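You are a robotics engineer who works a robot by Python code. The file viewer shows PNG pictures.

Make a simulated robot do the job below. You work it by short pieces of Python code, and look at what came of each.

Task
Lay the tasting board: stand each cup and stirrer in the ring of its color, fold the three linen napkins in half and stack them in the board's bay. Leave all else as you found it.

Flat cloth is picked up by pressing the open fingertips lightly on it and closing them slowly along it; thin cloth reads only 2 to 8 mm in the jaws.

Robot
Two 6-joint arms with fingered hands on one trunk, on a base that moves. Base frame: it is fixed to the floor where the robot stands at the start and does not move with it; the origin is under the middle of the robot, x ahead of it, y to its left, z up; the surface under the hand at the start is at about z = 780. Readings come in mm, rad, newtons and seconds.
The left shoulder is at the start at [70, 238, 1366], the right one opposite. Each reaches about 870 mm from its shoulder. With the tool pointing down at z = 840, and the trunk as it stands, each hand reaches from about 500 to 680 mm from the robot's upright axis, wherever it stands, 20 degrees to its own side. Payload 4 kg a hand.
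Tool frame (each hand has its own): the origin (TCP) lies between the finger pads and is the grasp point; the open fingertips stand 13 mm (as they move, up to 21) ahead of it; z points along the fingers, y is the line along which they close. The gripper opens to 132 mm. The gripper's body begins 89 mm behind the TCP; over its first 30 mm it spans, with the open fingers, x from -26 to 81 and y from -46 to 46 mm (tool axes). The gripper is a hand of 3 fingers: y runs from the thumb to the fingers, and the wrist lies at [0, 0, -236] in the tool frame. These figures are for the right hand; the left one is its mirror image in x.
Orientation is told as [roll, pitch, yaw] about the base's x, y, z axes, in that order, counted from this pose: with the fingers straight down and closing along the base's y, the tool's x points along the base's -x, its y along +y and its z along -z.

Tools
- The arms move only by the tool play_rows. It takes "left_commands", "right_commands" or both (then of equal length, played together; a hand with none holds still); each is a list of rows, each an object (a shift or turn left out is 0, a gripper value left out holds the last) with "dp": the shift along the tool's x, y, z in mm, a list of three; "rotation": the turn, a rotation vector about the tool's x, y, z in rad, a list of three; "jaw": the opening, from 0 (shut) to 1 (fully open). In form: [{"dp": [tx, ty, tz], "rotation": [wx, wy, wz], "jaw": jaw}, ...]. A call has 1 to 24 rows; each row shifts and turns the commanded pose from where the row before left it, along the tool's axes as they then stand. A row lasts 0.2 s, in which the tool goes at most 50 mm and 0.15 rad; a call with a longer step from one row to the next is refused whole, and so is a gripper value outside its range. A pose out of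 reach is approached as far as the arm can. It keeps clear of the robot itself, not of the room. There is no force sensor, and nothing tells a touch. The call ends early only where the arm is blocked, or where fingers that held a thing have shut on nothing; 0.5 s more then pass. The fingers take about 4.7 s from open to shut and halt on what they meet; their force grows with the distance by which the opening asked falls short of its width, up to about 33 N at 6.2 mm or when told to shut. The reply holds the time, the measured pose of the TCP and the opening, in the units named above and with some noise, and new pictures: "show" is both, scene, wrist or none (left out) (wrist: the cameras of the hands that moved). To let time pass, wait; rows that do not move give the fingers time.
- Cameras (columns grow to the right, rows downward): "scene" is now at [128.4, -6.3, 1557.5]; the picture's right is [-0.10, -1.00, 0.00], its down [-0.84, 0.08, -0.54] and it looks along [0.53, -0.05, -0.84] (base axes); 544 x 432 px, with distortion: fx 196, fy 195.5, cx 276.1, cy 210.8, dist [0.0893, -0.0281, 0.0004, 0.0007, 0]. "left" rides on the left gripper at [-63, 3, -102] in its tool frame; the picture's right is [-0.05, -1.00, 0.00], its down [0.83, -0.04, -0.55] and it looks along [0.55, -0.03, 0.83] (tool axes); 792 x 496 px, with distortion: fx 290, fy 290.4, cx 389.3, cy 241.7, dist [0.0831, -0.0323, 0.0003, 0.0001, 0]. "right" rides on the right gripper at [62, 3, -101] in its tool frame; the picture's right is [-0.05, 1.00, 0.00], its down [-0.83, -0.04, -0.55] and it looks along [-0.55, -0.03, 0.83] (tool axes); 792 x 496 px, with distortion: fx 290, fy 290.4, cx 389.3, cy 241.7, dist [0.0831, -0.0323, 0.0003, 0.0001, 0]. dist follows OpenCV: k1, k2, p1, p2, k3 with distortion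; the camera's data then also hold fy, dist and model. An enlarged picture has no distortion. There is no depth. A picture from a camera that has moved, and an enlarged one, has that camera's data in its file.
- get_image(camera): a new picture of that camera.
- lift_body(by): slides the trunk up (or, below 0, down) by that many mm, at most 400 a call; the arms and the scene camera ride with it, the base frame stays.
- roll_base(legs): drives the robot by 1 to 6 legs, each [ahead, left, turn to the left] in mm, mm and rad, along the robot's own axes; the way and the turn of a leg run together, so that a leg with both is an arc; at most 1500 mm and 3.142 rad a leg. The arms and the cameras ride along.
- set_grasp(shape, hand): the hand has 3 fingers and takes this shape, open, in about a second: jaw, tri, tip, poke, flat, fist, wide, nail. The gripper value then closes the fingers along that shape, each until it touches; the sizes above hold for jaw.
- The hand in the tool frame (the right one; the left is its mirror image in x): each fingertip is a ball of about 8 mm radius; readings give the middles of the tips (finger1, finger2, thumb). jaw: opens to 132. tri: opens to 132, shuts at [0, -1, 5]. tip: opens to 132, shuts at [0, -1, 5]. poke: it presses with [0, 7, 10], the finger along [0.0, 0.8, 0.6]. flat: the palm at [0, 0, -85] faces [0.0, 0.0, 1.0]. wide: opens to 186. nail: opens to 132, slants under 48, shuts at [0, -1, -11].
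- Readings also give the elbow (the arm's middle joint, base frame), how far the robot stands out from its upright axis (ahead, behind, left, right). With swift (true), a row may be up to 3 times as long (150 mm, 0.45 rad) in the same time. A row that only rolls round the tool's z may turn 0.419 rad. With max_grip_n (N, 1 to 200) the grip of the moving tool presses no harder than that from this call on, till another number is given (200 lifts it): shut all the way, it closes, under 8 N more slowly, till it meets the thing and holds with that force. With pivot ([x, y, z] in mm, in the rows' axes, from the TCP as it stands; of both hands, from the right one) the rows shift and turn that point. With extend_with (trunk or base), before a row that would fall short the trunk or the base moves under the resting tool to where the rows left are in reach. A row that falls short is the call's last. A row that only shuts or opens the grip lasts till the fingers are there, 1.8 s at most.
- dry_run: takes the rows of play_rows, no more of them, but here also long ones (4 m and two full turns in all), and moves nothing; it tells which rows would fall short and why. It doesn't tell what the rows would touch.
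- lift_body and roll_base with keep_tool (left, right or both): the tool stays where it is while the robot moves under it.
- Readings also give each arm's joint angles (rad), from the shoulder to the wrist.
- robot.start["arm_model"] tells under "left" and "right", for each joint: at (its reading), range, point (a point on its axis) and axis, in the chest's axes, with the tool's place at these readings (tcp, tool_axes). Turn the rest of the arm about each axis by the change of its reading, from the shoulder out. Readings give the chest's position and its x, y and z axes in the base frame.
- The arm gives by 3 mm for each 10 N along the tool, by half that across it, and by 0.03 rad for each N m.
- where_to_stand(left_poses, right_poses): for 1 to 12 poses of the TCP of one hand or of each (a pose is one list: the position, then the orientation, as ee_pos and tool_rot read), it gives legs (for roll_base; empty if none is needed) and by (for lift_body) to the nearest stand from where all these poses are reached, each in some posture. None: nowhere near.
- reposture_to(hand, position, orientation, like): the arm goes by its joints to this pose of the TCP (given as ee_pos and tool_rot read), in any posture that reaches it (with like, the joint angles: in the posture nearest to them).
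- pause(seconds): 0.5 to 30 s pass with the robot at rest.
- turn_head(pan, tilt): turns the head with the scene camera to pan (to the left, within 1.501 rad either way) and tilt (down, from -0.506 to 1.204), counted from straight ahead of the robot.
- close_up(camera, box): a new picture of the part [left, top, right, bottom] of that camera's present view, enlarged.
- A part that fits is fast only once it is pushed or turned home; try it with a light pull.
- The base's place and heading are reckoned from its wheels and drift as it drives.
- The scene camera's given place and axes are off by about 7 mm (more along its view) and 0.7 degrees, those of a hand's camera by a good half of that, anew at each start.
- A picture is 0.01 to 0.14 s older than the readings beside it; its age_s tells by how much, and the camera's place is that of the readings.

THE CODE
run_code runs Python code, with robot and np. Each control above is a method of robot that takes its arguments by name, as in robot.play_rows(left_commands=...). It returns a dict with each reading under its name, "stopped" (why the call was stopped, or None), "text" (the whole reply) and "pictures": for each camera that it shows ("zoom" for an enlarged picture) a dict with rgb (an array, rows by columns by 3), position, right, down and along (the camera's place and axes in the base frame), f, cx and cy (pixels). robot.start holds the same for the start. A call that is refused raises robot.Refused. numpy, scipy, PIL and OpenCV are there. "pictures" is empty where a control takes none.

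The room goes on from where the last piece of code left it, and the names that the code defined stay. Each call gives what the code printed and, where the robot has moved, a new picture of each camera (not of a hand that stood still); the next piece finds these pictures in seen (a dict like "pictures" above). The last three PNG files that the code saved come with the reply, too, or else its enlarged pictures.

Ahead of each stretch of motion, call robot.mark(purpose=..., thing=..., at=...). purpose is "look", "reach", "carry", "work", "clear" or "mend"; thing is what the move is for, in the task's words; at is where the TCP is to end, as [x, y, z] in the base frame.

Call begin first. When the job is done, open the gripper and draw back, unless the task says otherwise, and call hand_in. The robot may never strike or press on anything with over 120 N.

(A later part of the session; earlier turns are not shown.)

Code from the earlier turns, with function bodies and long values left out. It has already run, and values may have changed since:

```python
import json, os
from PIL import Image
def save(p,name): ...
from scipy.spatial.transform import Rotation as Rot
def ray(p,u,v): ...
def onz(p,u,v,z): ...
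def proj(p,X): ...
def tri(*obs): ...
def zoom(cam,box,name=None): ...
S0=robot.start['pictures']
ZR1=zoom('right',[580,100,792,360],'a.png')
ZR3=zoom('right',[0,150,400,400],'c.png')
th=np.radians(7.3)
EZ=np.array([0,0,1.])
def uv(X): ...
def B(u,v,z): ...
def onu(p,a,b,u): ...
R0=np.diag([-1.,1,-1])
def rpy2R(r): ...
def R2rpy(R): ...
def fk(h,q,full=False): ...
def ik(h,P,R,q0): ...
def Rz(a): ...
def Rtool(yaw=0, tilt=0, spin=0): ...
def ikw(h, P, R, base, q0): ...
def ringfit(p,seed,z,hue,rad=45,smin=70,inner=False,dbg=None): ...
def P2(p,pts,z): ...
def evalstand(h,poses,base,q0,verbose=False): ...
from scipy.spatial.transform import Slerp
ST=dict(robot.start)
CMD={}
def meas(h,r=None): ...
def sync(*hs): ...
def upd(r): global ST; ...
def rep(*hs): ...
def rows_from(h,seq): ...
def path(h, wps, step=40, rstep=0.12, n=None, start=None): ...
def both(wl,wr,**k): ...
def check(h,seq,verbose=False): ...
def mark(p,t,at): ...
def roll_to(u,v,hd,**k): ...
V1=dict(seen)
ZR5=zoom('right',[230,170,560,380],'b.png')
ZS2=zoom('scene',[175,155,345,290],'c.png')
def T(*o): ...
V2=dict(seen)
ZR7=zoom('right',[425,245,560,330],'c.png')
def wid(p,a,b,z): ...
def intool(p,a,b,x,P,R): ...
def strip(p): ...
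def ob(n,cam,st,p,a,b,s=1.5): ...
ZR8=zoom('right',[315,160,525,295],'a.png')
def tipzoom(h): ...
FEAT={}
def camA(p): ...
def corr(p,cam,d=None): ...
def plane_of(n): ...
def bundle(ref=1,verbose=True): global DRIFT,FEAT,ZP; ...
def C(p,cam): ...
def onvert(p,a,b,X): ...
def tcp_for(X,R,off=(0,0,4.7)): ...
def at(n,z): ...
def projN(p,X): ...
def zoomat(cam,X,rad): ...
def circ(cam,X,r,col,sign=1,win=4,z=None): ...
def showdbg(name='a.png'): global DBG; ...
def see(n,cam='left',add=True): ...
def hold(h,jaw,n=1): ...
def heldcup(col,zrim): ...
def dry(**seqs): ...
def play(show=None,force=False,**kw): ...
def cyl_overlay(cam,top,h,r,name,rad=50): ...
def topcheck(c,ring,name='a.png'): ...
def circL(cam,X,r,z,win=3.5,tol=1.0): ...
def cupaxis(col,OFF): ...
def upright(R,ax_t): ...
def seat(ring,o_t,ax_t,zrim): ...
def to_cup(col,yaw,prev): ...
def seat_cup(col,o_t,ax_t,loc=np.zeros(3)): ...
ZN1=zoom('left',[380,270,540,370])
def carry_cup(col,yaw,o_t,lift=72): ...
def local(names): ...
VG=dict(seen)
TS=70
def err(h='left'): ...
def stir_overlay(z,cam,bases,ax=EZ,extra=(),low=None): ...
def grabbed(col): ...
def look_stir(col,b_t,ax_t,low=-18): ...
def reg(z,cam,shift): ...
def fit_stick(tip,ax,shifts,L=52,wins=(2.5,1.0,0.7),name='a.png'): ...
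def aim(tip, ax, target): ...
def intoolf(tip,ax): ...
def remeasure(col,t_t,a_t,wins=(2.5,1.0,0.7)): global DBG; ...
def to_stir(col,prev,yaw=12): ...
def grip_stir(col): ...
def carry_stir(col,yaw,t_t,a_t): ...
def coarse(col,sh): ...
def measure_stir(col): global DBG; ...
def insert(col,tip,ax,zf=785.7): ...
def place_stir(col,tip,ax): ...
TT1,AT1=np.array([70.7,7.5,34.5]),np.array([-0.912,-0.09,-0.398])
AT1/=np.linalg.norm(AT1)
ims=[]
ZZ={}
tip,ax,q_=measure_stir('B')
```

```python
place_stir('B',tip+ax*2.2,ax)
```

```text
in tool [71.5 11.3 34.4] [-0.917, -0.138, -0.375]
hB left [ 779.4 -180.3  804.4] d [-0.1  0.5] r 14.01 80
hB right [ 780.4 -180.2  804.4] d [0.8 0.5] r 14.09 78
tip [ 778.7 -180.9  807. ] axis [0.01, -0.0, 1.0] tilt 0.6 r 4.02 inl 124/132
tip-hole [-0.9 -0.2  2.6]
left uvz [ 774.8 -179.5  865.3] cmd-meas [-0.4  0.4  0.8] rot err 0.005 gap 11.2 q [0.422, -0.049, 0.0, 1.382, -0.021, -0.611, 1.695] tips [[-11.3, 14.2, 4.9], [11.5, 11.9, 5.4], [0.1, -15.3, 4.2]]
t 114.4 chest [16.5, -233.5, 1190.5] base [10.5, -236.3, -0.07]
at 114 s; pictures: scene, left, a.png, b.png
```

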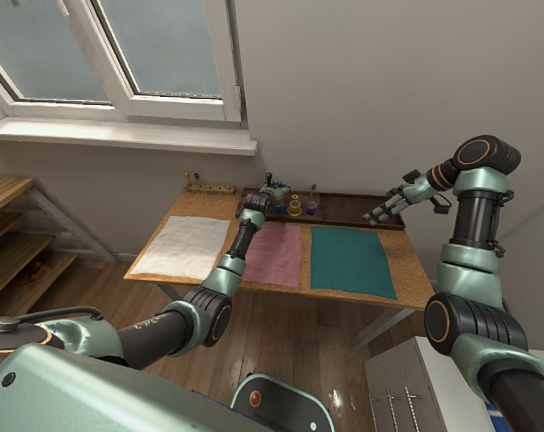

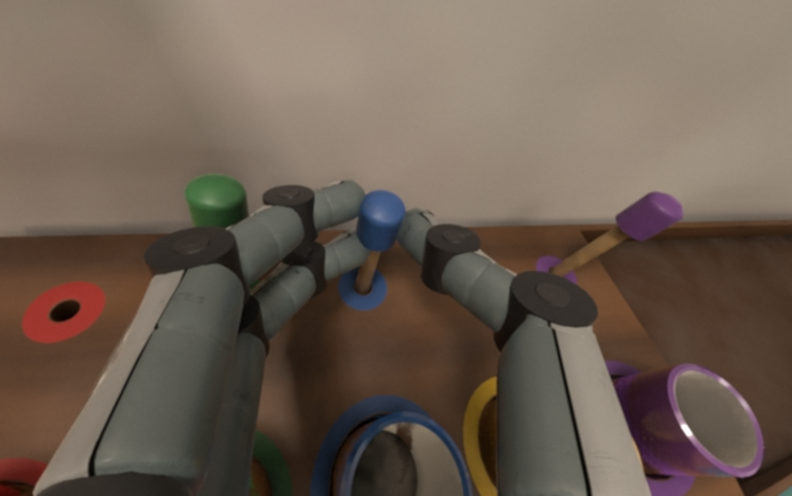

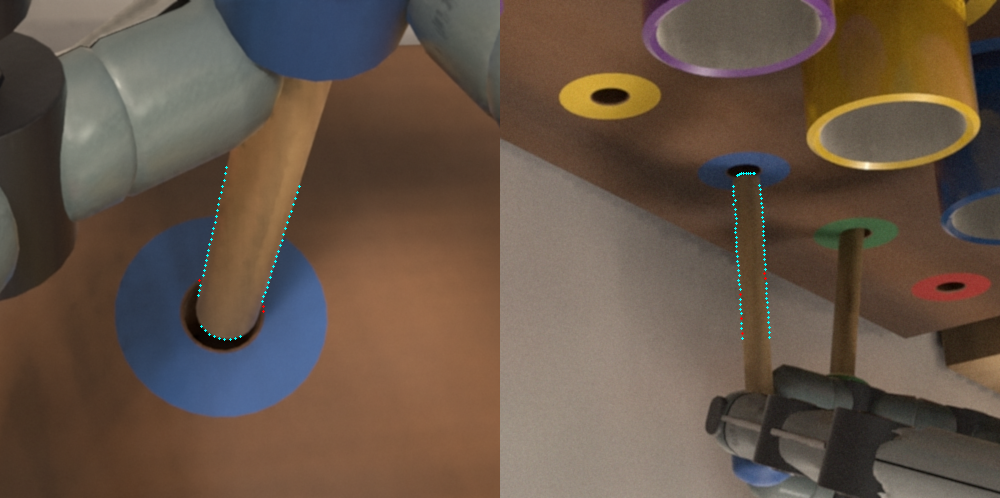

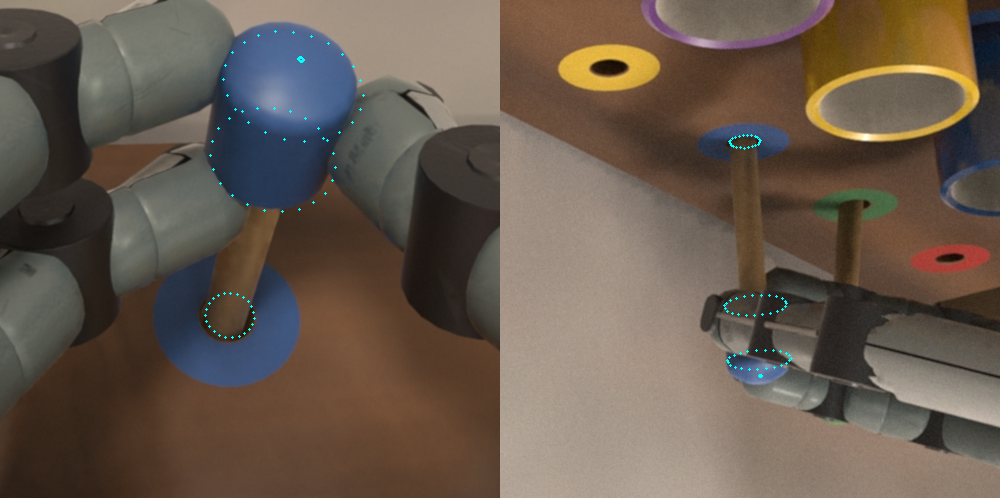

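```python
to_stir('R','B')
```

```text
left n 14 err 0.0 margin 0.35 maxdq 0.13 elbow z 891 q [0.25, 0.62, 0.0, 1.39, 0.02, -0.54, 2.19]
left uvz [762.2 181.5 870.7] cmd-meas [-0.3  0.1  2.2] rot err 0.007 gap 27.8 q [0.237, 0.625, 0.0, 1.405, 0.007, -0.541, 2.218] tips [[-11.7, 21.9, 4.3], [12.0, 22.1, 4.8], [-0.2, -22.4, 3.9]]
t 118.9 chest [16.1, -232.4, 1190.5] base [10.5, -236.3, -0.07]
at 119 s; pictures: scene, left, a.png
```

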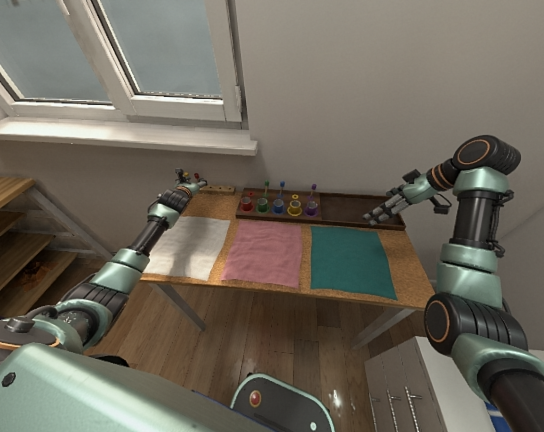

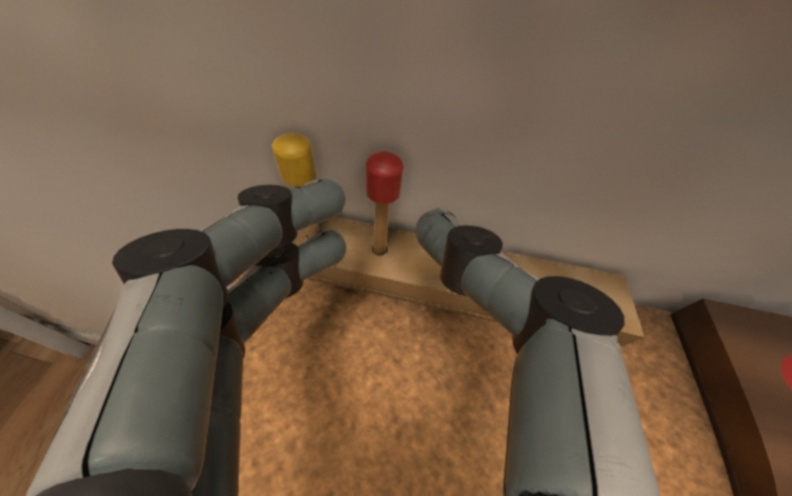

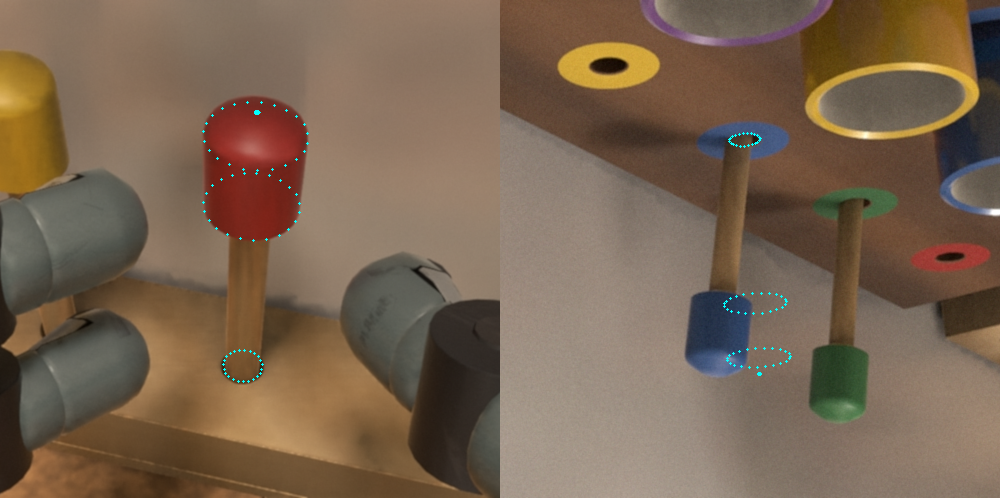

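```python
TT1,AT1=np.array([71.,10,34.5]),np.array([-0.914,-0.125,-0.385]);AT1/=np.linalg.norm(AT1)
grip_stir('R')
carry_stir('R',-8,TT1,AT1)
tip,ax,q_=measure_stir('R')
```

```text
left uvz [796.  187.9 866.3] cmd-meas [-0.8  0.6  2. ] rot err 0.007 gap 12.2 q [0.377, 0.572, 0.0, 1.215, 0.054, -0.471, 2.084] tips [[-12.2, 14.2, 4.7], [12.6, 12.9, 5.6], [0.5, -14.5, 3.8]]
t 121.2 chest [16.5, -232.5, 1190.5] base [10.5, -236.3, -0.07]
left n 17 err 0.0 margin 0.68 maxdq 0.13 elbow z 913 q [0.37, 0.27, 0.0, 1.51, 0.27, -0.71, 1.7]
left uvz [773.6 -48.6 892.5] cmd-meas [-1.1  0.9  1.4] rot err 0.005 gap 12.2 q [0.361, 0.274, 0.0, 1.527, 0.269, -0.707, 1.709] tips [[-12.2, 14.2, 4.7], [12.6, 12.9, 5.6], [0.1, -14.5, 4.0]]
t 125.0 chest [16.5, -233.0, 1190.5] base [10.5, -236.3, -0.07]
hR left [777.3 -48.3 804.4] d [-0.2  0.4] r 13.98 79
hR right [778.4 -47.5 804.4] d [0.8 1.2] r 14.11 67
tip [777.9 -45.4 812.4] axis [-0.009, -0.035, 0.999] tilt 2.1 r 4.03 inl 128/132
tip-hole [0.4 3.3 8. ]
at 125 s; pictures: scene, left, a.png
```

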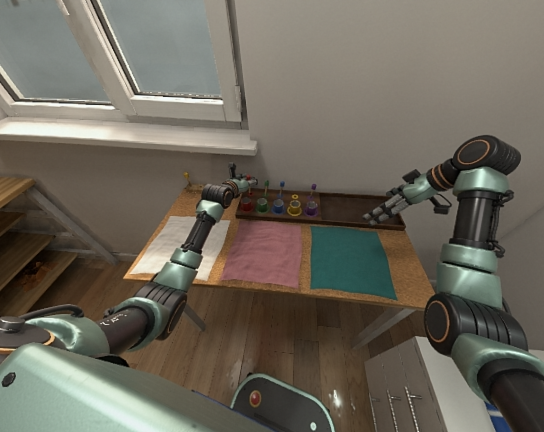

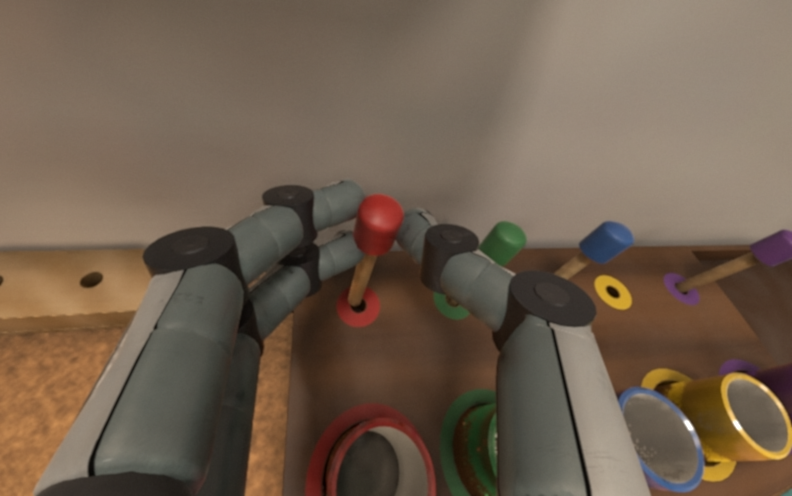

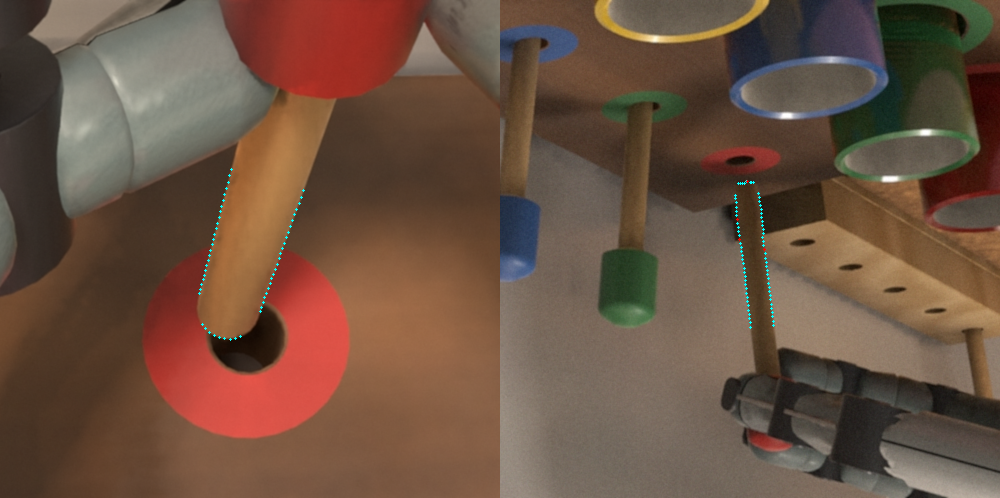

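```python
place_stir('R',tip,ax)
os.replace('b.png','c.png')
to_stir('Y','R',yaw=12)
```

```text
in tool [71.5 14.2 33.5] [-0.91, -0.161, -0.381]
hR left [777.2 -48.4 804.4] d [-0.3  0.4] r 13.97 79
hR right [778.1 -47.9 804.4] d [0.6 0.8] r 14.10 64
tip [777.2 -48.6 806.9] axis [-0.003, 0.005, 1.0] tilt 0.3 r 4.03 inl 119/132
tip-hole [-0.3  0.1  2.5]
left uvz [774.  -49.7 866.4] cmd-meas [-0.5  1.1  1.5] rot err 0.006 gap 12.2 q [0.351, 0.265, 0.0, 1.464, 0.302, -0.639, 1.696] tips [[-12.2, 14.2, 4.7], [12.6, 12.9, 5.6], [0.1, -14.5, 4.0]]
t 127.5 chest [16.3, -233.0, 1190.5] base [10.5, -236.3, -0.07]
left n 12 err 0.0 margin 0.68 maxdq 0.11 elbow z 905 q [0.25, 0.71, 0.0, 1.31, 0.15, -0.46, 2.14]
left uvz [762.2 227.3 870.4] cmd-meas [-1.1 -0.1  3.2] rot err 0.007 gap 27.8 q [0.234, 0.716, 0.0, 1.319, 0.147, -0.457, 2.162] tips [[-12.1, 22.3, 5.4], [12.1, 22.0, 4.4], [0.6, -22.9, 4.4]]
t 131.6 chest [16.0, -232.3, 1190.5] base [10.5, -236.3, -0.07]
at 132 s; pictures: scene, left, c.png, a.png
```

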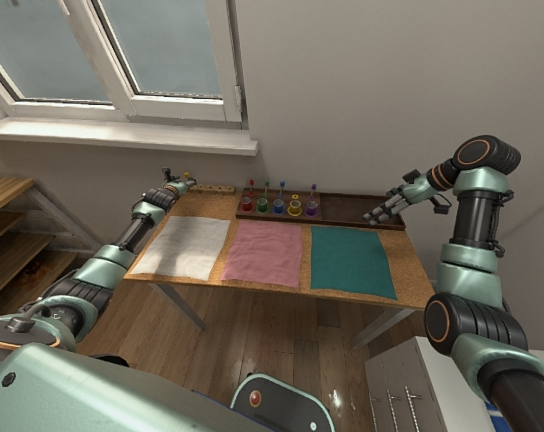

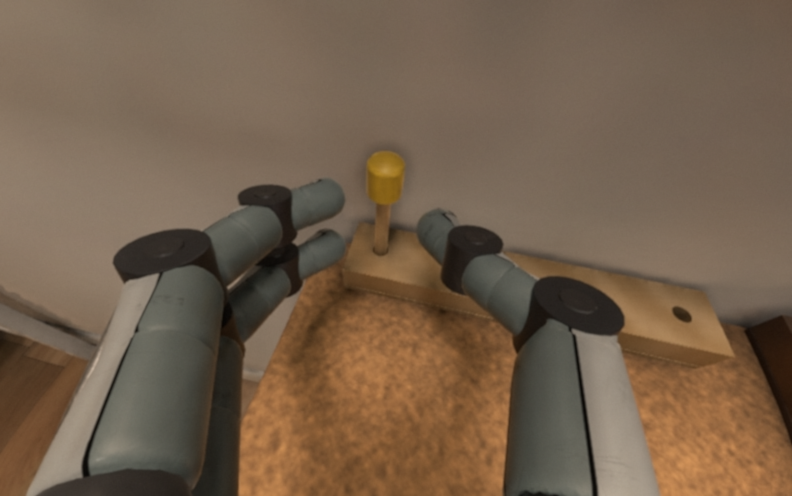

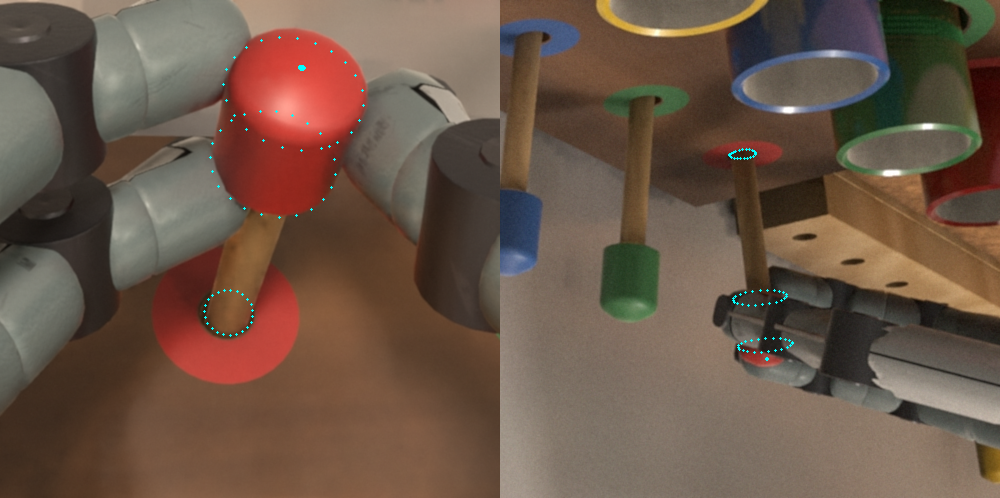

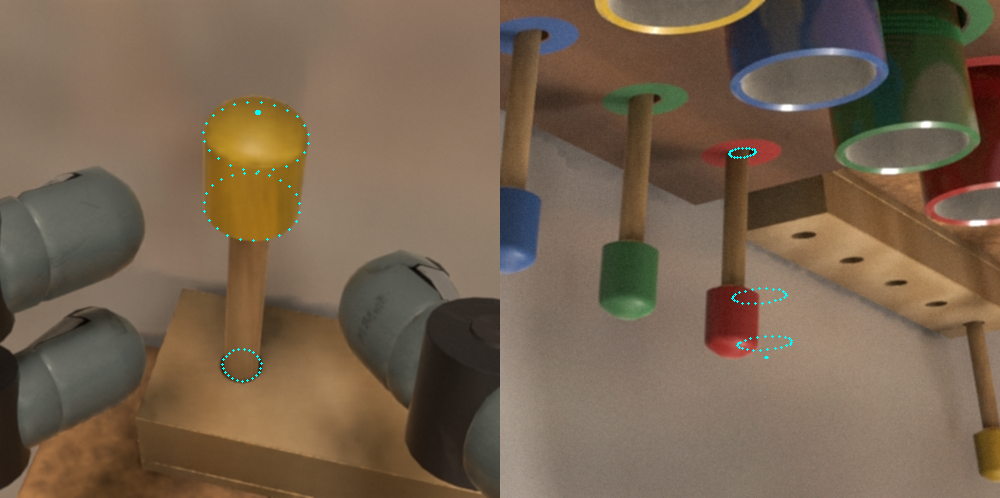

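```python
TT1,AT1=np.array([71.3,12,34.3]),np.array([-0.912,-0.145,-0.383]);AT1/=np.linalg.norm(AT1)
grip_stir('Y')
G,Rg=CMD['left'];Rp=upright(Rtool(-16,TS),AT1);Rh=upright(Rtool(-19,TS),AT1);H=tcp_for(at('hY',812.4),Rp,TT1)+B(-0.6,0.6,0.3);S=Slerp([0,1],Rot.from_matrix([Rg,Rh]))
g,h=uv(G),uv(H)
s1=[(G+EZ*d,Rg,None) for d in (5,14,25,36)]
wp=[(B(762,g[1]-6,g[2]+60),Rg,None,20),(B(728,g[1]-45,g[2]+76),S(0.1).as_matrix(),None,30),(B(728,h[1]+30,g[2]+72),S(0.95).as_matrix(),None,42),(B(h[0]-10,h[1]+2,h[2]+26),Rh,None,26),(H,Rp,None,11)]
sq=s1+path('left',wp,start=s1[-1][:2]);assert check('left',sq)
mark('carry','yellow stirrer',H-EZ*26)
play(left=sq);rep('left')
tip,ax,q_=measure_stir('Y')
```

```text
left uvz [794.5 232.9 866.2] cmd-meas [-0.8  0.2  3.1] rot err 0.008 gap 11.2 q [0.386, 0.653, 0.0, 1.129, 0.232, -0.398, 1.967] tips [[-11.7, 14.9, 5.9], [12.4, 14.1, 4.8], [0.3, -13.7, 4.2]]
t 134.2 chest [16.4, -232.4, 1190.5] base [10.5, -236.3, -0.07]
left n 24 err 0.0 margin 0.26 maxdq 0.14 elbow z 900 q [0.51, -0.14, 0.0, 1.32, 0.02, -0.67, 1.58]
left uvz [ 776.  -245.3  891.8] cmd-meas [ 0.  -0.1  0.8] rot err 0.003 gap 10.9 q [0.499, -0.143, 0.0, 1.346, 0.021, -0.67, 1.573] tips [[-12.1, 14.8, 5.8], [12.4, 14.1, 4.8], [0.3, -13.7, 4.2]]
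t 140.1 chest [16.6, -233.7, 1190.5] base [10.5, -236.3, -0.07]
hY left [ 780.4 -246.4  804.4] d [-0.2  0.2] r 14.00 79
hY right [ 781.3 -246.3  804.4] d [0.7 0.4] r 14.13 82
tip [ 778.5 -244.2  811.7] axis [0.021, -0.01, 1.0] tilt 1.3 r 4.02 inl 125/132
tip-hole [-2.1  2.4  7.3]
at 140 s; pictures: scene, left, a.png
```

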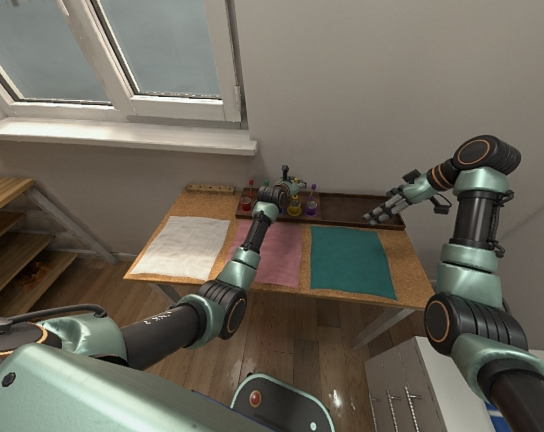

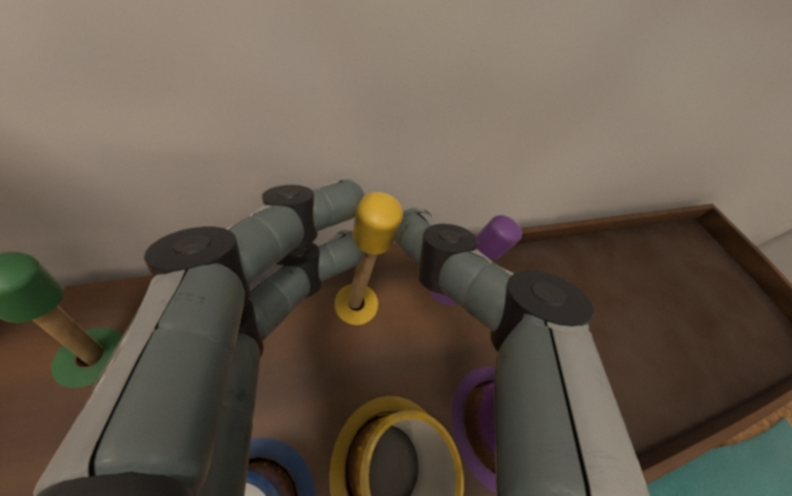

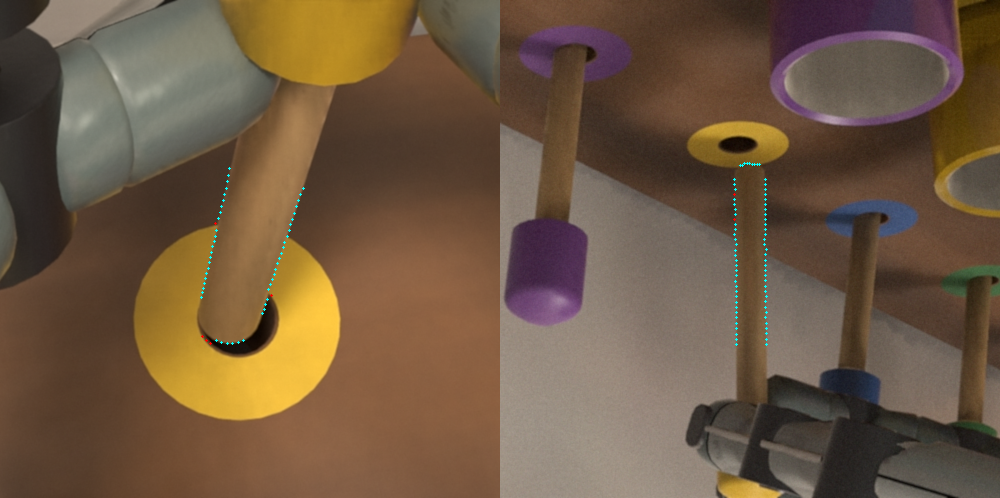

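```python
place_stir('Y',tip,ax)
ZN2=zoom('scene',[120,205,240,295]);ZN3=zoom('scene',[210,205,330,300]);ZN4=zoom('scene',[300,185,425,310])
Image.fromarray(np.hstack([np.asarray(z['rgb']).astype('uint8') for z in (ZN2,ZN3,ZN4)])).save('c.png');print([z['rgb'].shape for z in (ZN2,ZN3,ZN4)])
```

```text
in tool [72.1 13.7 32.1] [-0.921, -0.151, -0.359]
hY left [ 780.6 -246.3  804.4] d [-0.1  0.3] r 14.01 80
hY right [ 781.3 -246.3  804.4] d [0.7 0.3] r 14.15 80
tip [ 780.4 -247.1  808.1] axis [0.001, -0.004, 1.0] tilt 0.2 r 4.00 inl 125/132
tip-hole [-0.2 -0.4  3.7]
left uvz [ 776.6 -247.   866.5] cmd-meas [-0.   0.7 -0.6] rot err 0.008 gap 10.6 q [0.48, -0.138, 0.0, 1.276, 0.051, -0.557, 1.559] tips [[-11.9, 14.3, 5.2], [12.4, 14.1, 4.8], [0.3, -13.7, 4.2]]
t 143.0 chest [16.6, -233.7, 1190.5] base [10.5, -236.3, -0.07]
[(435, 544, 3), (435, 544, 3), (435, 544, 3)]
at 143 s; pictures: scene, left, a.png, b.png, c.png
```

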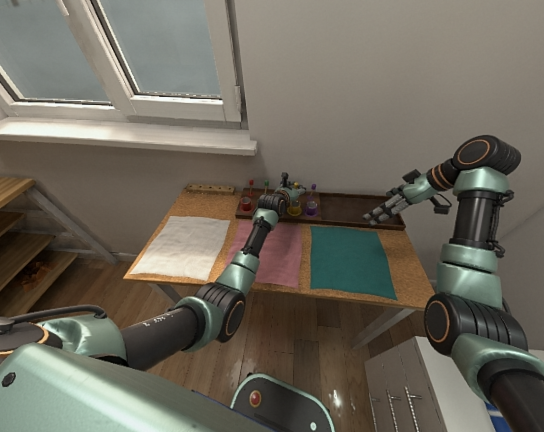

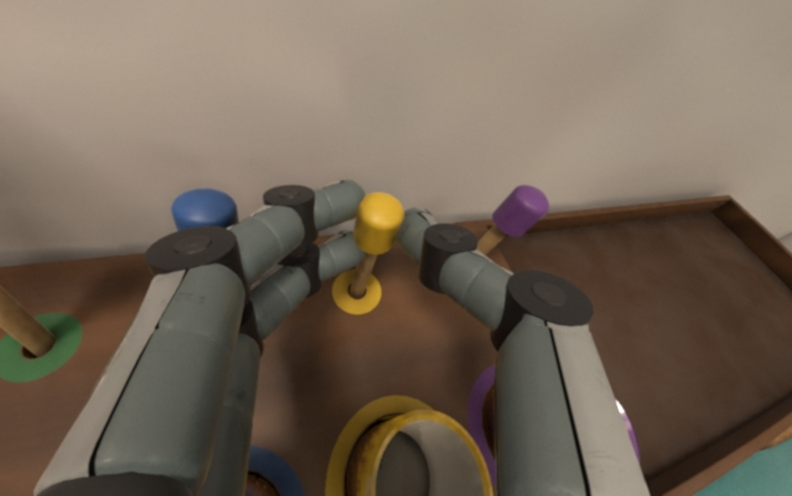

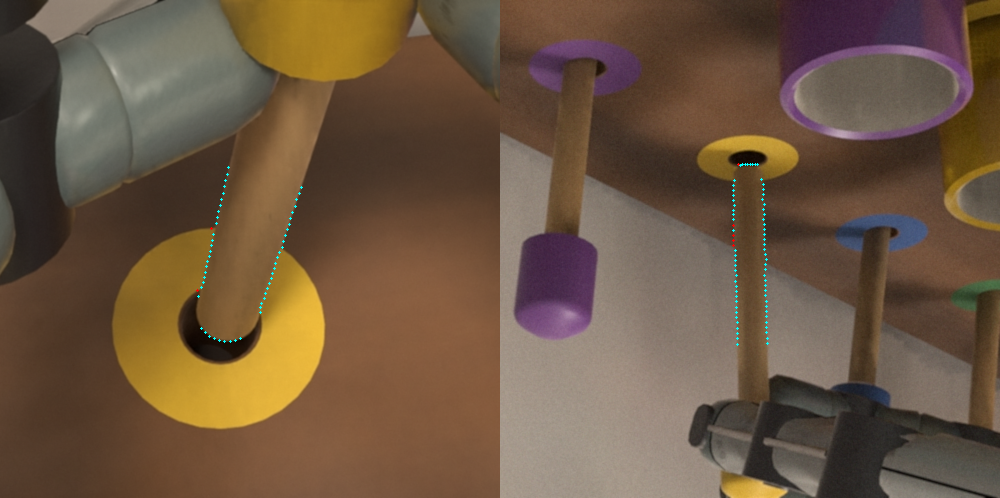

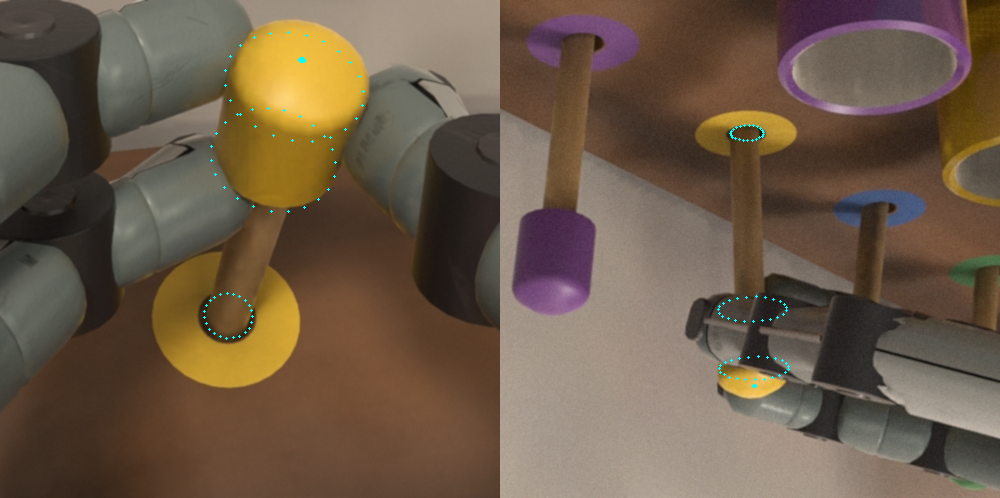

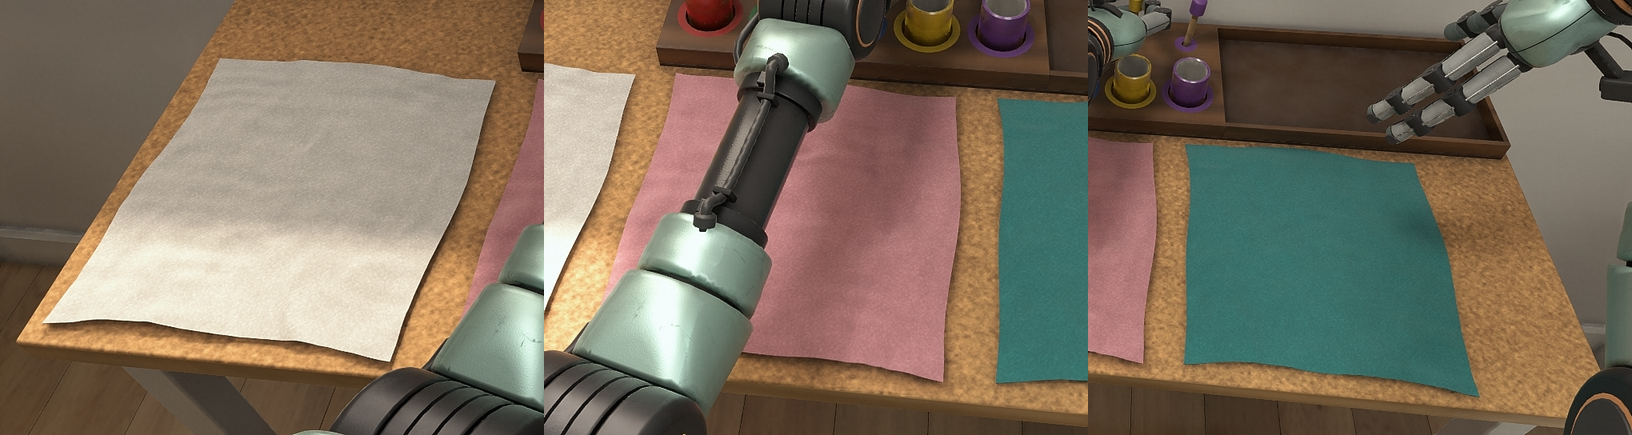

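```python
save(ZN1,'a.png')
ob('t_wFL','scene',1,ZN2,219,59);ob('t_wFR','scene',1,ZN2,495,81);ob('t_wNR','scene',1,ZN2,391,362);ob('t_wNL','scene',1,ZN2,43,323)
ob('t_pFL','scene',1,ZN3,132,74);ob('t_pFR','scene',1,ZN3,411,97);ob('t_pNR','scene',1,ZN3,399,381);ob('t_tFL','scene',1,ZN3,454,99);ob('t_tNL','scene',1,ZN3,452,383)
ob('t_tFL','scene',1,ZN4,97,145);ob('t_tFR','scene',1,ZN4,326,164);ob('t_tNR','scene',1,ZN4,390,396);ob('t_tNL','scene',1,ZN4,97,364)
ob('t_wFR','left',1,V2['left'],499,235,1.2);ob('t_wFR','right',1,ZR7,603,29,2);ob('t_wFL','left',1,VG['left'],362,305,1.2)
ob('t_pFR','right',1,ZR8,562,85);ob('t_tFL','right',1,ZR8,502,36);ob('t_tFR','right',1,ZR5,189,124);ob('t_tFR','right',0,ZR3,76,159);ob('t_pFR','right',0,ZR3,575,66);ob('t_tFL','right',0,ZR3,510,86)
ob('t_wFR','right',0,ZR1,372,41);ob('t_pFL','right',0,ZR1,291,68)
ob('t_wFR','left',1,V1['left'],279,12,1.2);ob('t_wNR','left',1,V1['left'],354,286,1.2);ob('t_pNL','left',1,V1['left'],384,279,1.2);ob('t_pNL','scene',1,ZS2,60,389);ob('t_wNL','left',0,S0['left'],365,286,1.2);ob('t_tNL','left',1,V1['left'],656,245,1.2)
ob('t_pNR','right',1,V2['right'],748,71,1.2);ob('t_tNL','right',1,V2['right'],745,36,1.2)
bundle()
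cN4=C(ZN4,'scene')
for n,a in dict(bNL=(135,124),bNR=(419,145),bFR=(374,44),bFL=(130,29)).items(): print(n,uv(onz(cN4,a[0],a[1],804.4)))
cR5=C(ZR5,'right');print(np.array(P2(cR5,[(159,446),(163,439),(692,351),(690,345),(680,63),(680,76),(45,225)],804.4)))
print('table edge',uv(onz(C(ZN2,'scene'),18,343,782)),uv(onz(cN4,300,402,782)))
```

```text
left [ 3.  -1.3  4. ] [0.35, 0.21, -0.12]
right [ -1.1   0.1 -11. ] [-0.43, 0.13, -0.25]
scene [-0.7 -0.4 13.8] [-0.43, -0.38, -0.5]
r 8.57 {'board': np.float64(804.4), 'cup': np.float64(837.3), 'rack': np.float64(804.3), 'table': np.float64(782.3)} {0: [-0.3239, 1.7178, 0.0005]} rms 0.41
bad [('bayFL', 'right', 0, 2.8), ('t_wFR', 'left', 1, 3.2), ('t_pNR', 'right', 1, 2.5)]
{'bFL': [817.0, -8.8, 804.4], 'bayFL': [820.4, -353.0, 804.5], 'bayFR': [827.9, -655.0, 804.4], 'cB': [670.7, 28.5, 837.3], 'cG': [664.0, 248.9, 837.3], 'cP': [672.3, 142.9, 837.3], 'cR': [730.1, 95.3, 837.3], 'cY': [727.1, 191.9, 837.3], 'hB': [779.6, -180.7, 804.4], 'hG': [778.7, -114.7, 804.4], 'hP': [781.7, -312.5, 804.4], 'hR': [777.6, -48.7, 804.4], 'hY': [780.7, -246.6, 804.4], 'kB': [800.5, 144.3, 804.3], 'kG': [801.8, 54.1, 804.3], 'kP': [801.2, 99.2, 804.3], 'kR': [800.0, 189.3, 804.3], 'kY': [799.2, 234.2, 804.3], 'rB': [694.2, -181.5, 804.4], 'rG': [693.3, -115.5, 804.4], 'rP': [696.7, -313.8, 804.4], 'rR': [692.5, -49.7, 804.4], 'rY': [695.5, -247.8, 804.4], 't_pFL': [637.4, -27.1, 782.3], 't_pFR': [636.2, -276.8, 782.3], 't_pNL': [384.6, -25.9, 782.3], 't_pNR': [385.0, -273.7, 782.3], 't_tFL': [640.4, -313.9, 782.2], 't_tFR': [641.0, -561.5, 782.3], 't_tNL': [388.8, -310.6, 782.3], 't_tNR': [388.2, -558.9, 782.3], 't_wFL': [631.3, 257.0, 782.3], 't_wFR': [631.3, 6.8, 782.3], 't_wNL': [378.8, 259.4, 782.3], 't_wNR': [379.6, 10.9, 782.3]}
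bNL [ 654.1 -352.8  804.4]
bNR [ 657.3 -657.3  804.4]
bFR [ 819.6 -654.5  804.4]
bFL [ 815.  -353.8  804.4]
[[ 829.  -654.9  804.4]
 [ 823.4 -649.8  804.4]
 [ 822.2 -351.6  804.4]
 [ 817.3 -352.6  804.4]
 [ 652.7 -354.7  804.4]
 [ 658.5 -354.8  804.4]
 [ 663.9 -635.6  804.4]]
table edge [365. 269. 782.] [ 374.9 -481.8  782. ]
at 143 s; pictures: a.png
```

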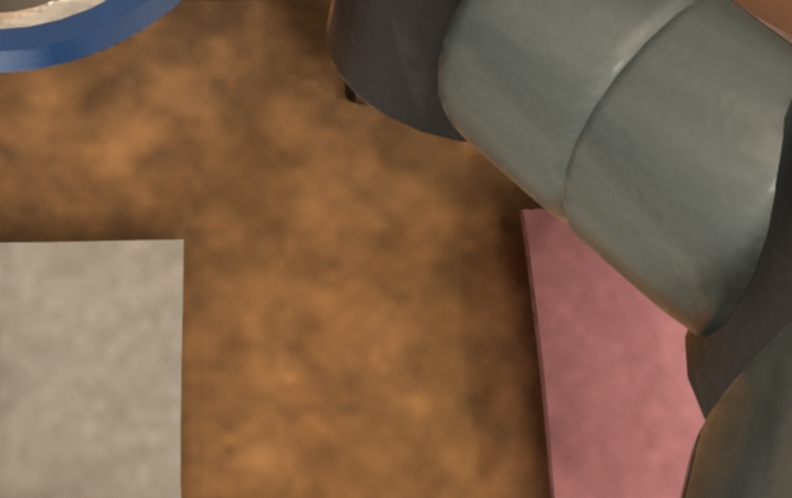

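```python
TH2=0.9  # the table's true heading, deg left of my u axis
def RL(tilt=0,lean=0,yaw=TH2): return Rz(th+np.radians(yaw))@Rot.from_rotvec([0,-np.radians(tilt),0]).as_matrix()@Rot.from_rotvec([-np.radians(lean),0,0]).as_matrix()@Rz(-np.pi/2)@R0
def RR(tilt=0,lean=0,yaw=TH2): return RL(tilt,-lean,yaw)
print(np.round(np.array([uv(c) for c in RL(20,10).T]),2).tolist())
def pair(u,v,z,tilt=0,lean=0,d=100,yaw=TH2):
    w=Rz(th+np.radians(yaw))[:,1];c=B(u,v,z);return (c+w*d,RL(tilt,lean,yaw)),(c-w*d,RR(tilt,lean,yaw))
def hyp(prs,base,quiet=False):
    Rb=Rz(th+np.radians(base[2]));c=B(base[0],base[1],0)+Rb@np.array([4,0,base[3]]);c0=np.array(ST['chest position']);A=np.array(ST['chest axes']).T
    sq={'left':[],'right':[]}
    for pl,pr in prs:
        for h,(P,R) in (('left',pl),('right',pr)): sq[h].append((c0+A@Rb.T@(P-c),A@Rb.T@R,None))
    t=robot.dry_run(left_commands=rows_from('left',sq['left']),right_commands=rows_from('right',sq['right']))['text']
    t=[l for l in t.split('\n') if 'fingertips' not in l]
    qs=[np.round(ikw('left',*pl,base,[0.6,-0.1,0,1.2,0,-1.5,0.2])[0],2).tolist() for pl,pr in prs[-1:]]
    return [x[:170] for x in t],qs
for lean in (0,8):
  for bu,cz in ((-60,1266),(-100,1216),(-20,1316),(-100,1266)):
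    print(lean,bu,cz,*hyp([pair(515,-436,900,0,lean,200),pair(515,-436,830,0,lean),pair(515,-436,794,0,lean)],(bu,-436,0,cz)))
cS=C(seen['scene'],'scene');zz=zoom('scene',[215,320,480,432],'a.png')
```

```text
[[0.04, 0.99, -0.16], [0.94, 0.01, 0.34], [0.34, -0.17, -0.93]]
0 -60 1266 ['left hand would fall short: row 1, 2, 3 (row 1: joint 5 at its end (1 is at the shoulder); short by 7.0 mm and 0.052 rad; the last pose is in reach with the trunk moved b', 'right hand would fall short: row 1, 2, 3 (row 1: joint 5 at its end (1 is at the shoulder); short by 8.0 mm and 0.122 rad; the last pose is in reach with the trunk moved '] [[0.56, -0.28, 0.0, 1.1, -0.24, -1.69, 0.14]]
0 -100 1216 ['left hand would fall short: row 1 (row 1: joint 5 at its end (1 is at the shoulder); short by 11.0 mm and 0.105 rad; another posture of the arm reaches the last pose; wit', 'right hand would fall short: row 1 (row 1: joint 5 at its end (1 is at the shoulder); short by 18.0 mm and 0.419 rad; another posture of the arm reaches the last pose; wi'] [[0.74, -0.26, 0.0, 0.97, -0.2, -1.73, 0.17]]
0 -20 1316 ["left hand would fall short: row 2, 3 (row 2: the arm would meet the robot's body; short by 80.0 mm and 0.0 rad; no clear posture reaches the last pose from here; it does ", "right hand would fall short: row 2, 3 (row 2: the arm would meet the robot's body; short by 75.0 mm and 0.0 rad; no clear posture reaches the last pose from here; it does"] [[0.41, -0.3, 0.0, 1.18, -0.27, -1.61, 0.13]]
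0 -100 1266 ['every row is in reach'] [[0.75, -0.25, 0.0, 0.81, -0.18, -1.57, 0.19]]
8 -60 1266 ['left hand would fall short: row 1 (row 1: joint 5 at its end (1 is at the shoulder); short by 4.0 mm and 0.017 rad; another posture of the arm reaches the last pose; with', 'right hand would fall short: row 1 (row 1: joint 5 at its end (1 is at the shoulder); short by 14.0 mm and 0.244 rad; another posture of the arm reaches the last pose; wi'] [[0.54, -0.22, 0.0, 1.15, -0.05, -1.69, 0.12]]
8 -100 1216 ['left hand would fall short: row 1 (row 1: joint 5 at its end (1 is at the shoulder); short by 8.0 mm and 0.07 rad; another posture of the arm reaches the last pose; with ', 'right hand would fall short: row 1 (row 1: joint 5 at its end (1 is at the shoulder); short by 23.0 mm and 0.559 rad; another posture of the arm reaches the last pose; wi'] [[0.72, -0.21, 0.0, 1.02, -0.02, -1.73, 0.15]]
8 -20 1316 ["left hand would fall short: row 2, 3 (row 2: the arm would meet the robot's body; short by 38.0 mm and 0.0 rad; the last pose is in reach with the trunk moved by 100.0 mm", "right hand would fall short: row 2, 3 (row 2: the arm would meet the robot's body; short by 33.0 mm and 0.0 rad; the last pose is in reach with the trunk moved by 100.0 m"] [[0.39, -0.23, 0.0, 1.22, -0.07, -1.61, 0.1]]
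8 -100 1266 ['every row is in reach'] [[0.72, -0.19, 0.0, 0.87, -0.0, -1.58, 0.14]]
at 143 s; pictures: scene, a.png
```

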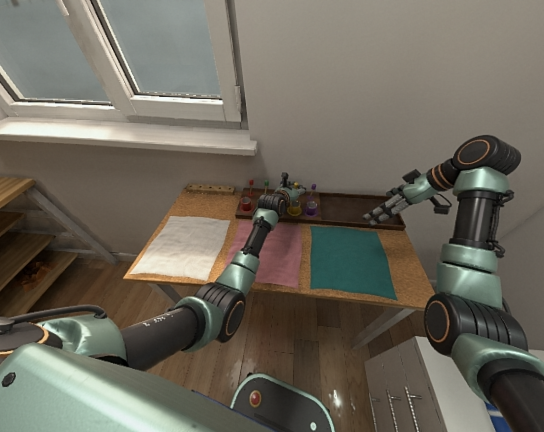

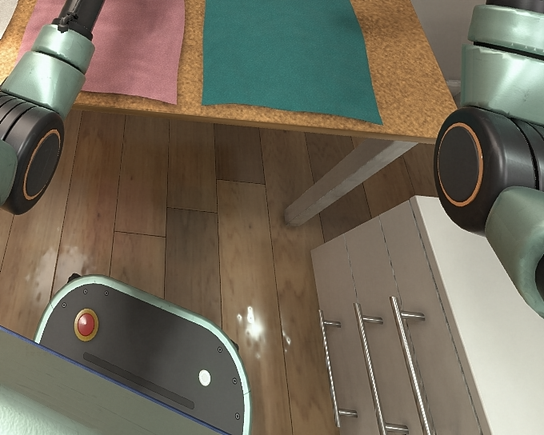

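```python
cz_=C(zz,'scene')
X=onz(cz_,311,251,0);print('cab floor corner',uv(X),'top',uv(onvert(cz_,412,196,X)))
zt=onvert(cz_,412,196,X)[2];print('cab top edge',uv(onz(cz_,486,430,zt)),'floor edge',uv(onz(cz_,333,430,0)),'leg',uv(onz(cz_,290,220,0)))
bx,by,ba=ST['robot x, y, heading']
for z in (150,250,350):
    print(z,[np.round(Rz(-ba)@(onz(cz_,a,b,z)-np.array([bx,by,0]))).tolist() for a,b in ((160,297),(238,345),(251,425),(35,340),(75,277))])
c0=np.array(ST['chest position']);A=np.array(ST['chest axes']).T
for q1 in (0.2,0.3,0.4,0.5,0.6,0.7,0.85,1.0):
    lo,hi=-0.4,0.05
    for _ in range(6):
        m=(lo+hi)/2;P,R=fk('left',[q1,m,0,1.25,0.05,-0.7,1.56])
        t=robot.dry_run(left_commands=rows_from('left',[(c0+A@P,A@R,None)]))['text']
        if 'every row' in t: hi=m
        else: lo=m;why=t[30:100]
    print(q1,round(hi,3),why)
```

```text
cab floor corner [ 359.8 -693.4    0. ] top [ 363.9 -691.3  562.8]
cab top edge [ 102.  -694.8  562.8] floor edge [  45.8 -683.1    0. ] leg [ 424.7 -648.6    0. ]
150 [[240.0, -12.0, 150.0], [215.0, -188.0, 150.0], [111.0, -226.0, 150.0], [93.0, 222.0, 150.0], [215.0, 182.0, 150.0]]
250 [[233.0, -9.0, 250.0], [209.0, -170.0, 250.0], [114.0, -206.0, 250.0], [97.0, 207.0, 250.0], [210.0, 170.0, 250.0]]
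350 [[225.0, -5.0, 350.0], [204.0, -152.0, 350.0], [117.0, -185.0, 350.0], [102.0, 191.0, 350.0], [205.0, 157.0, 350.0]]
0.2 -0.161 w 1 (row 1: the arm would meet the robot's body; short by 101.0 mm and
0.3 -0.161 w 1 (row 1: the arm would meet the robot's body; short by 30.0 mm and 
0.4 -0.182 w 1 (row 1: the arm would meet the robot's body; short by 6.0 mm and 0
0.5 -0.217 w 1 (row 1: the arm would meet the robot's body; short by 6.0 mm and 0
0.6 -0.245 w 1 (row 1: the arm would meet the robot's body; short by 6.0 mm and 0
0.7 -0.273 w 1 (row 1: the arm would meet the robot's body; short by 13.0 mm and 
0.85 -0.309 w 1 (row 1: the arm would meet the robot's body; short by 29.0 mm and 
1.0 -0.337 w 1 (row 1: the arm would meet the robot's body; short by 167.0 mm and
at 143 s; pictures: scene
```

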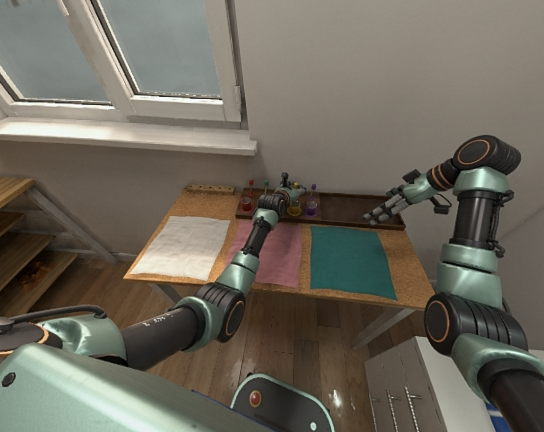

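```python
def q2lim(q1): return np.interp(q1,[0.3,0.4,0.5,0.6,0.7,0.85,1.0],[-0.161,-0.182,-0.217,-0.245,-0.273,-0.309,-0.337])
Q0={'left':[0.6,-0.1,0,1.2,0,-1.4,0.2],'right':[0.6,-0.1,0,1.2,0,-1.4,-0.2]}
def margin(prs,base,verbose=False):
    w=9
    for pp in prs:
        for h,(P,R) in zip(('left','right'),pp):
            q,e,m=ikw(h,P,R,base,Q0[h])
            mm=min(m[4]/2,(q[1]-q2lim(q[0])),(q[3]-0.4)/4)-e/50
            if verbose: print(h,uv(P),np.round(q,2).tolist(),round(mm,3))
            w=min(w,mm)
            if w<-0.1 and not verbose: return w
    return w
for lean in (0,6):
  pk=[pair(515,-436,835,0,lean),pair(515,-436,794,0,lean),pair(540,-436,880,12,lean+3),pair(600,-436,950,30,lean+6)]
  for cz in (1216,1256,1296):
    print('pick',lean,cz,[(bu,round(margin(pk,(bu,-370,-6,cz)),3)) for bu in (-120,-100,-80,-60,-40)])
for lean in (8,14):
 for tl in (30,40):
  bay=[pair(700,-501,950,tl,lean),pair(800,-501,915,tl+5,lean),pair(740,-501,850,tl,lean),pair(680,-501,815,tl-5,lean)]
  for cz in (1176,1216,1256):
    print('bay',lean,tl,cz,[(bu,round(margin(bay,(bu,-370,-11,cz)),3)) for bu in (-20,10,40,70)])
```

```text
pick 0 1216 [(-120, np.float64(0.003)), (-100, np.float64(-0.042)), (-80, np.float64(-0.091)), (-60, np.float64(-0.101)), (-40, np.float64(-0.153))]
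pick 0 1256 [(-120, np.float64(-0.042)), (-100, np.float64(-0.043)), (-80, np.float64(-0.09)), (-60, np.float64(-0.141)), (-40, np.float64(-0.144))]
pick 0 1296 [(-120, np.float64(-0.259)), (-100, np.float64(-0.042)), (-80, np.float64(-0.09)), (-60, np.float64(-0.134)), (-40, np.float64(-0.129))]
pick 6 1216 [(-120, np.float64(0.046)), (-100, np.float64(0.005)), (-80, np.float64(-0.04)), (-60, np.float64(-0.087)), (-40, np.float64(-0.104))]
pick 6 1256 [(-120, np.float64(-0.014)), (-100, np.float64(0.002)), (-80, np.float64(-0.041)), (-60, np.float64(-0.088)), (-40, np.float64(-0.142))]
pick 6 1296 [(-120, np.float64(-0.237)), (-100, np.float64(0.006)), (-80, np.float64(-0.037)), (-60, np.float64(-0.085)), (-40, np.float64(-0.134))]
bay 8 30 1176 [(-20, np.float64(-0.505)), (10, np.float64(-0.088)), (40, np.float64(-0.149)), (70, np.float64(-0.252))]
bay 8 30 1216 [(-20, np.float64(-0.6)), (10, np.float64(-0.14)), (40, np.float64(-0.163)), (70, np.float64(-0.265))]
bay 8 30 1256 [(-20, np.float64(-0.738)), (10, np.float64(-0.269)), (40, np.float64(-0.168)), (70, np.float64(-0.271))]
bay 8 40 1176 [(-20, np.float64(-0.099)), (10, np.float64(-0.17)), (40, np.float64(-0.275)), (70, np.float64(-0.406))]
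bay 8 40 1216 [(-20, np.float64(-0.211)), (10, np.float64(-0.179)), (40, np.float64(-0.284)), (70, np.float64(-0.407))]
bay 8 40 1256 [(-20, np.float64(-0.381)), (10, np.float64(-0.18)), (40, np.float64(-0.282)), (70, np.float64(-0.389))]
bay 14 30 1176 [(-20, np.float64(-0.569)), (10, np.float64(-0.123)), (40, np.float64(-0.119)), (70, np.float64(-0.183))]
bay 14 30 1216 [(-20, np.float64(-0.667)), (10, np.float64(-0.212)), (40, np.float64(-0.104)), (70, np.float64(-0.197))]
bay 14 30 1256 [(-20, np.float64(-0.807)), (10, np.float64(-0.344)), (40, np.float64(-0.111)), (70, np.float64(-0.206))]
bay 14 40 1176 [(-20, np.float64(-0.175)), (10, np.float64(-0.108)), (40, np.float64(-0.203)), (70, np.float64(-0.323))]
bay 14 40 1216 [(-20, np.float64(-0.299)), (10, np.float64(-0.118)), (40, np.float64(-0.214)), (70, np.float64(-0.326))]
bay 14 40 1256 [(-20, np.float64(-0.469)), (10, np.float64(-0.122)), (40, np.float64(-0.214)), (70, np.float64(-0.31))]
at 143 s; pictures: none, as the robot has not moved
```

```python
from scipy.optimize import minimize
def margin(prs,base,verbose=False):
    w=9
    for pp in prs:
        for h,(P,R) in zip(('left','right'),pp):
            q,e,m=ikw(h,P,R,base,Q0[h])
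            mm=min(m[4]/2,(q[1]-q2lim(q[0])),(q[3]-0.35)/4)-e/200
            if verbose: print(h,uv(P),np.round(q,2).tolist(),round(mm,3))
            w=min(w,mm)
    return w
D=102
def best(prs,x0,v,cz=None):
    f=lambda x:-margin(prs,(x[0],v,x[1],cz or x[2]))
    n=len(x0);s=minimize(f,x0,method='Nelder-Mead',options=dict(maxfev=90,initial_simplex=np.vstack([x0,x0+np.diag([20,3,30][:n])])));return np.round(s.x,1),round(-s.fun,3)
for lean,t0,t1 in ((14,48,25),(18,48,25),(18,45,30),(14,45,18)):
    bay=[pair(740,-501,945,t0-12,lean,D),pair(800,-501,915,t0,lean,D),pair(680,-501,815,t1,lean,D)]
    print('bay',lean,t0,t1,best(bay,np.array([30.,-10,1200]),-380))
for lean in (5,8):
    pk=[pair(515,-436,830,0,lean,D),pair(515,-436,794,0,lean,D),pair(590,-436,945,24,lean+6,D)]
    print('pick',lean,best(pk,np.array([-110.,-5,1220]),-380))
```

```text
bay 14 48 25 (array([  22. ,  -16.2, 1216.9]), np.float64(0.049))
bay 18 48 25 (array([  40.5,  -16.5, 1243.4]), np.float64(0.067))
bay 18 45 30 (array([  39. ,  -16.5, 1236.7]), np.float64(0.046))
bay 14 45 18 (array([  21.7,  -14.6, 1116.4]), np.float64(0.101))
pick 5 (array([-124.3,   -5.4, 1192.1]), np.float64(0.083))
pick 8 (array([-107.1,   -6.7, 1223.2]), np.float64(0.091))
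at 143 s; pictures: none, as the robot has not moved
```

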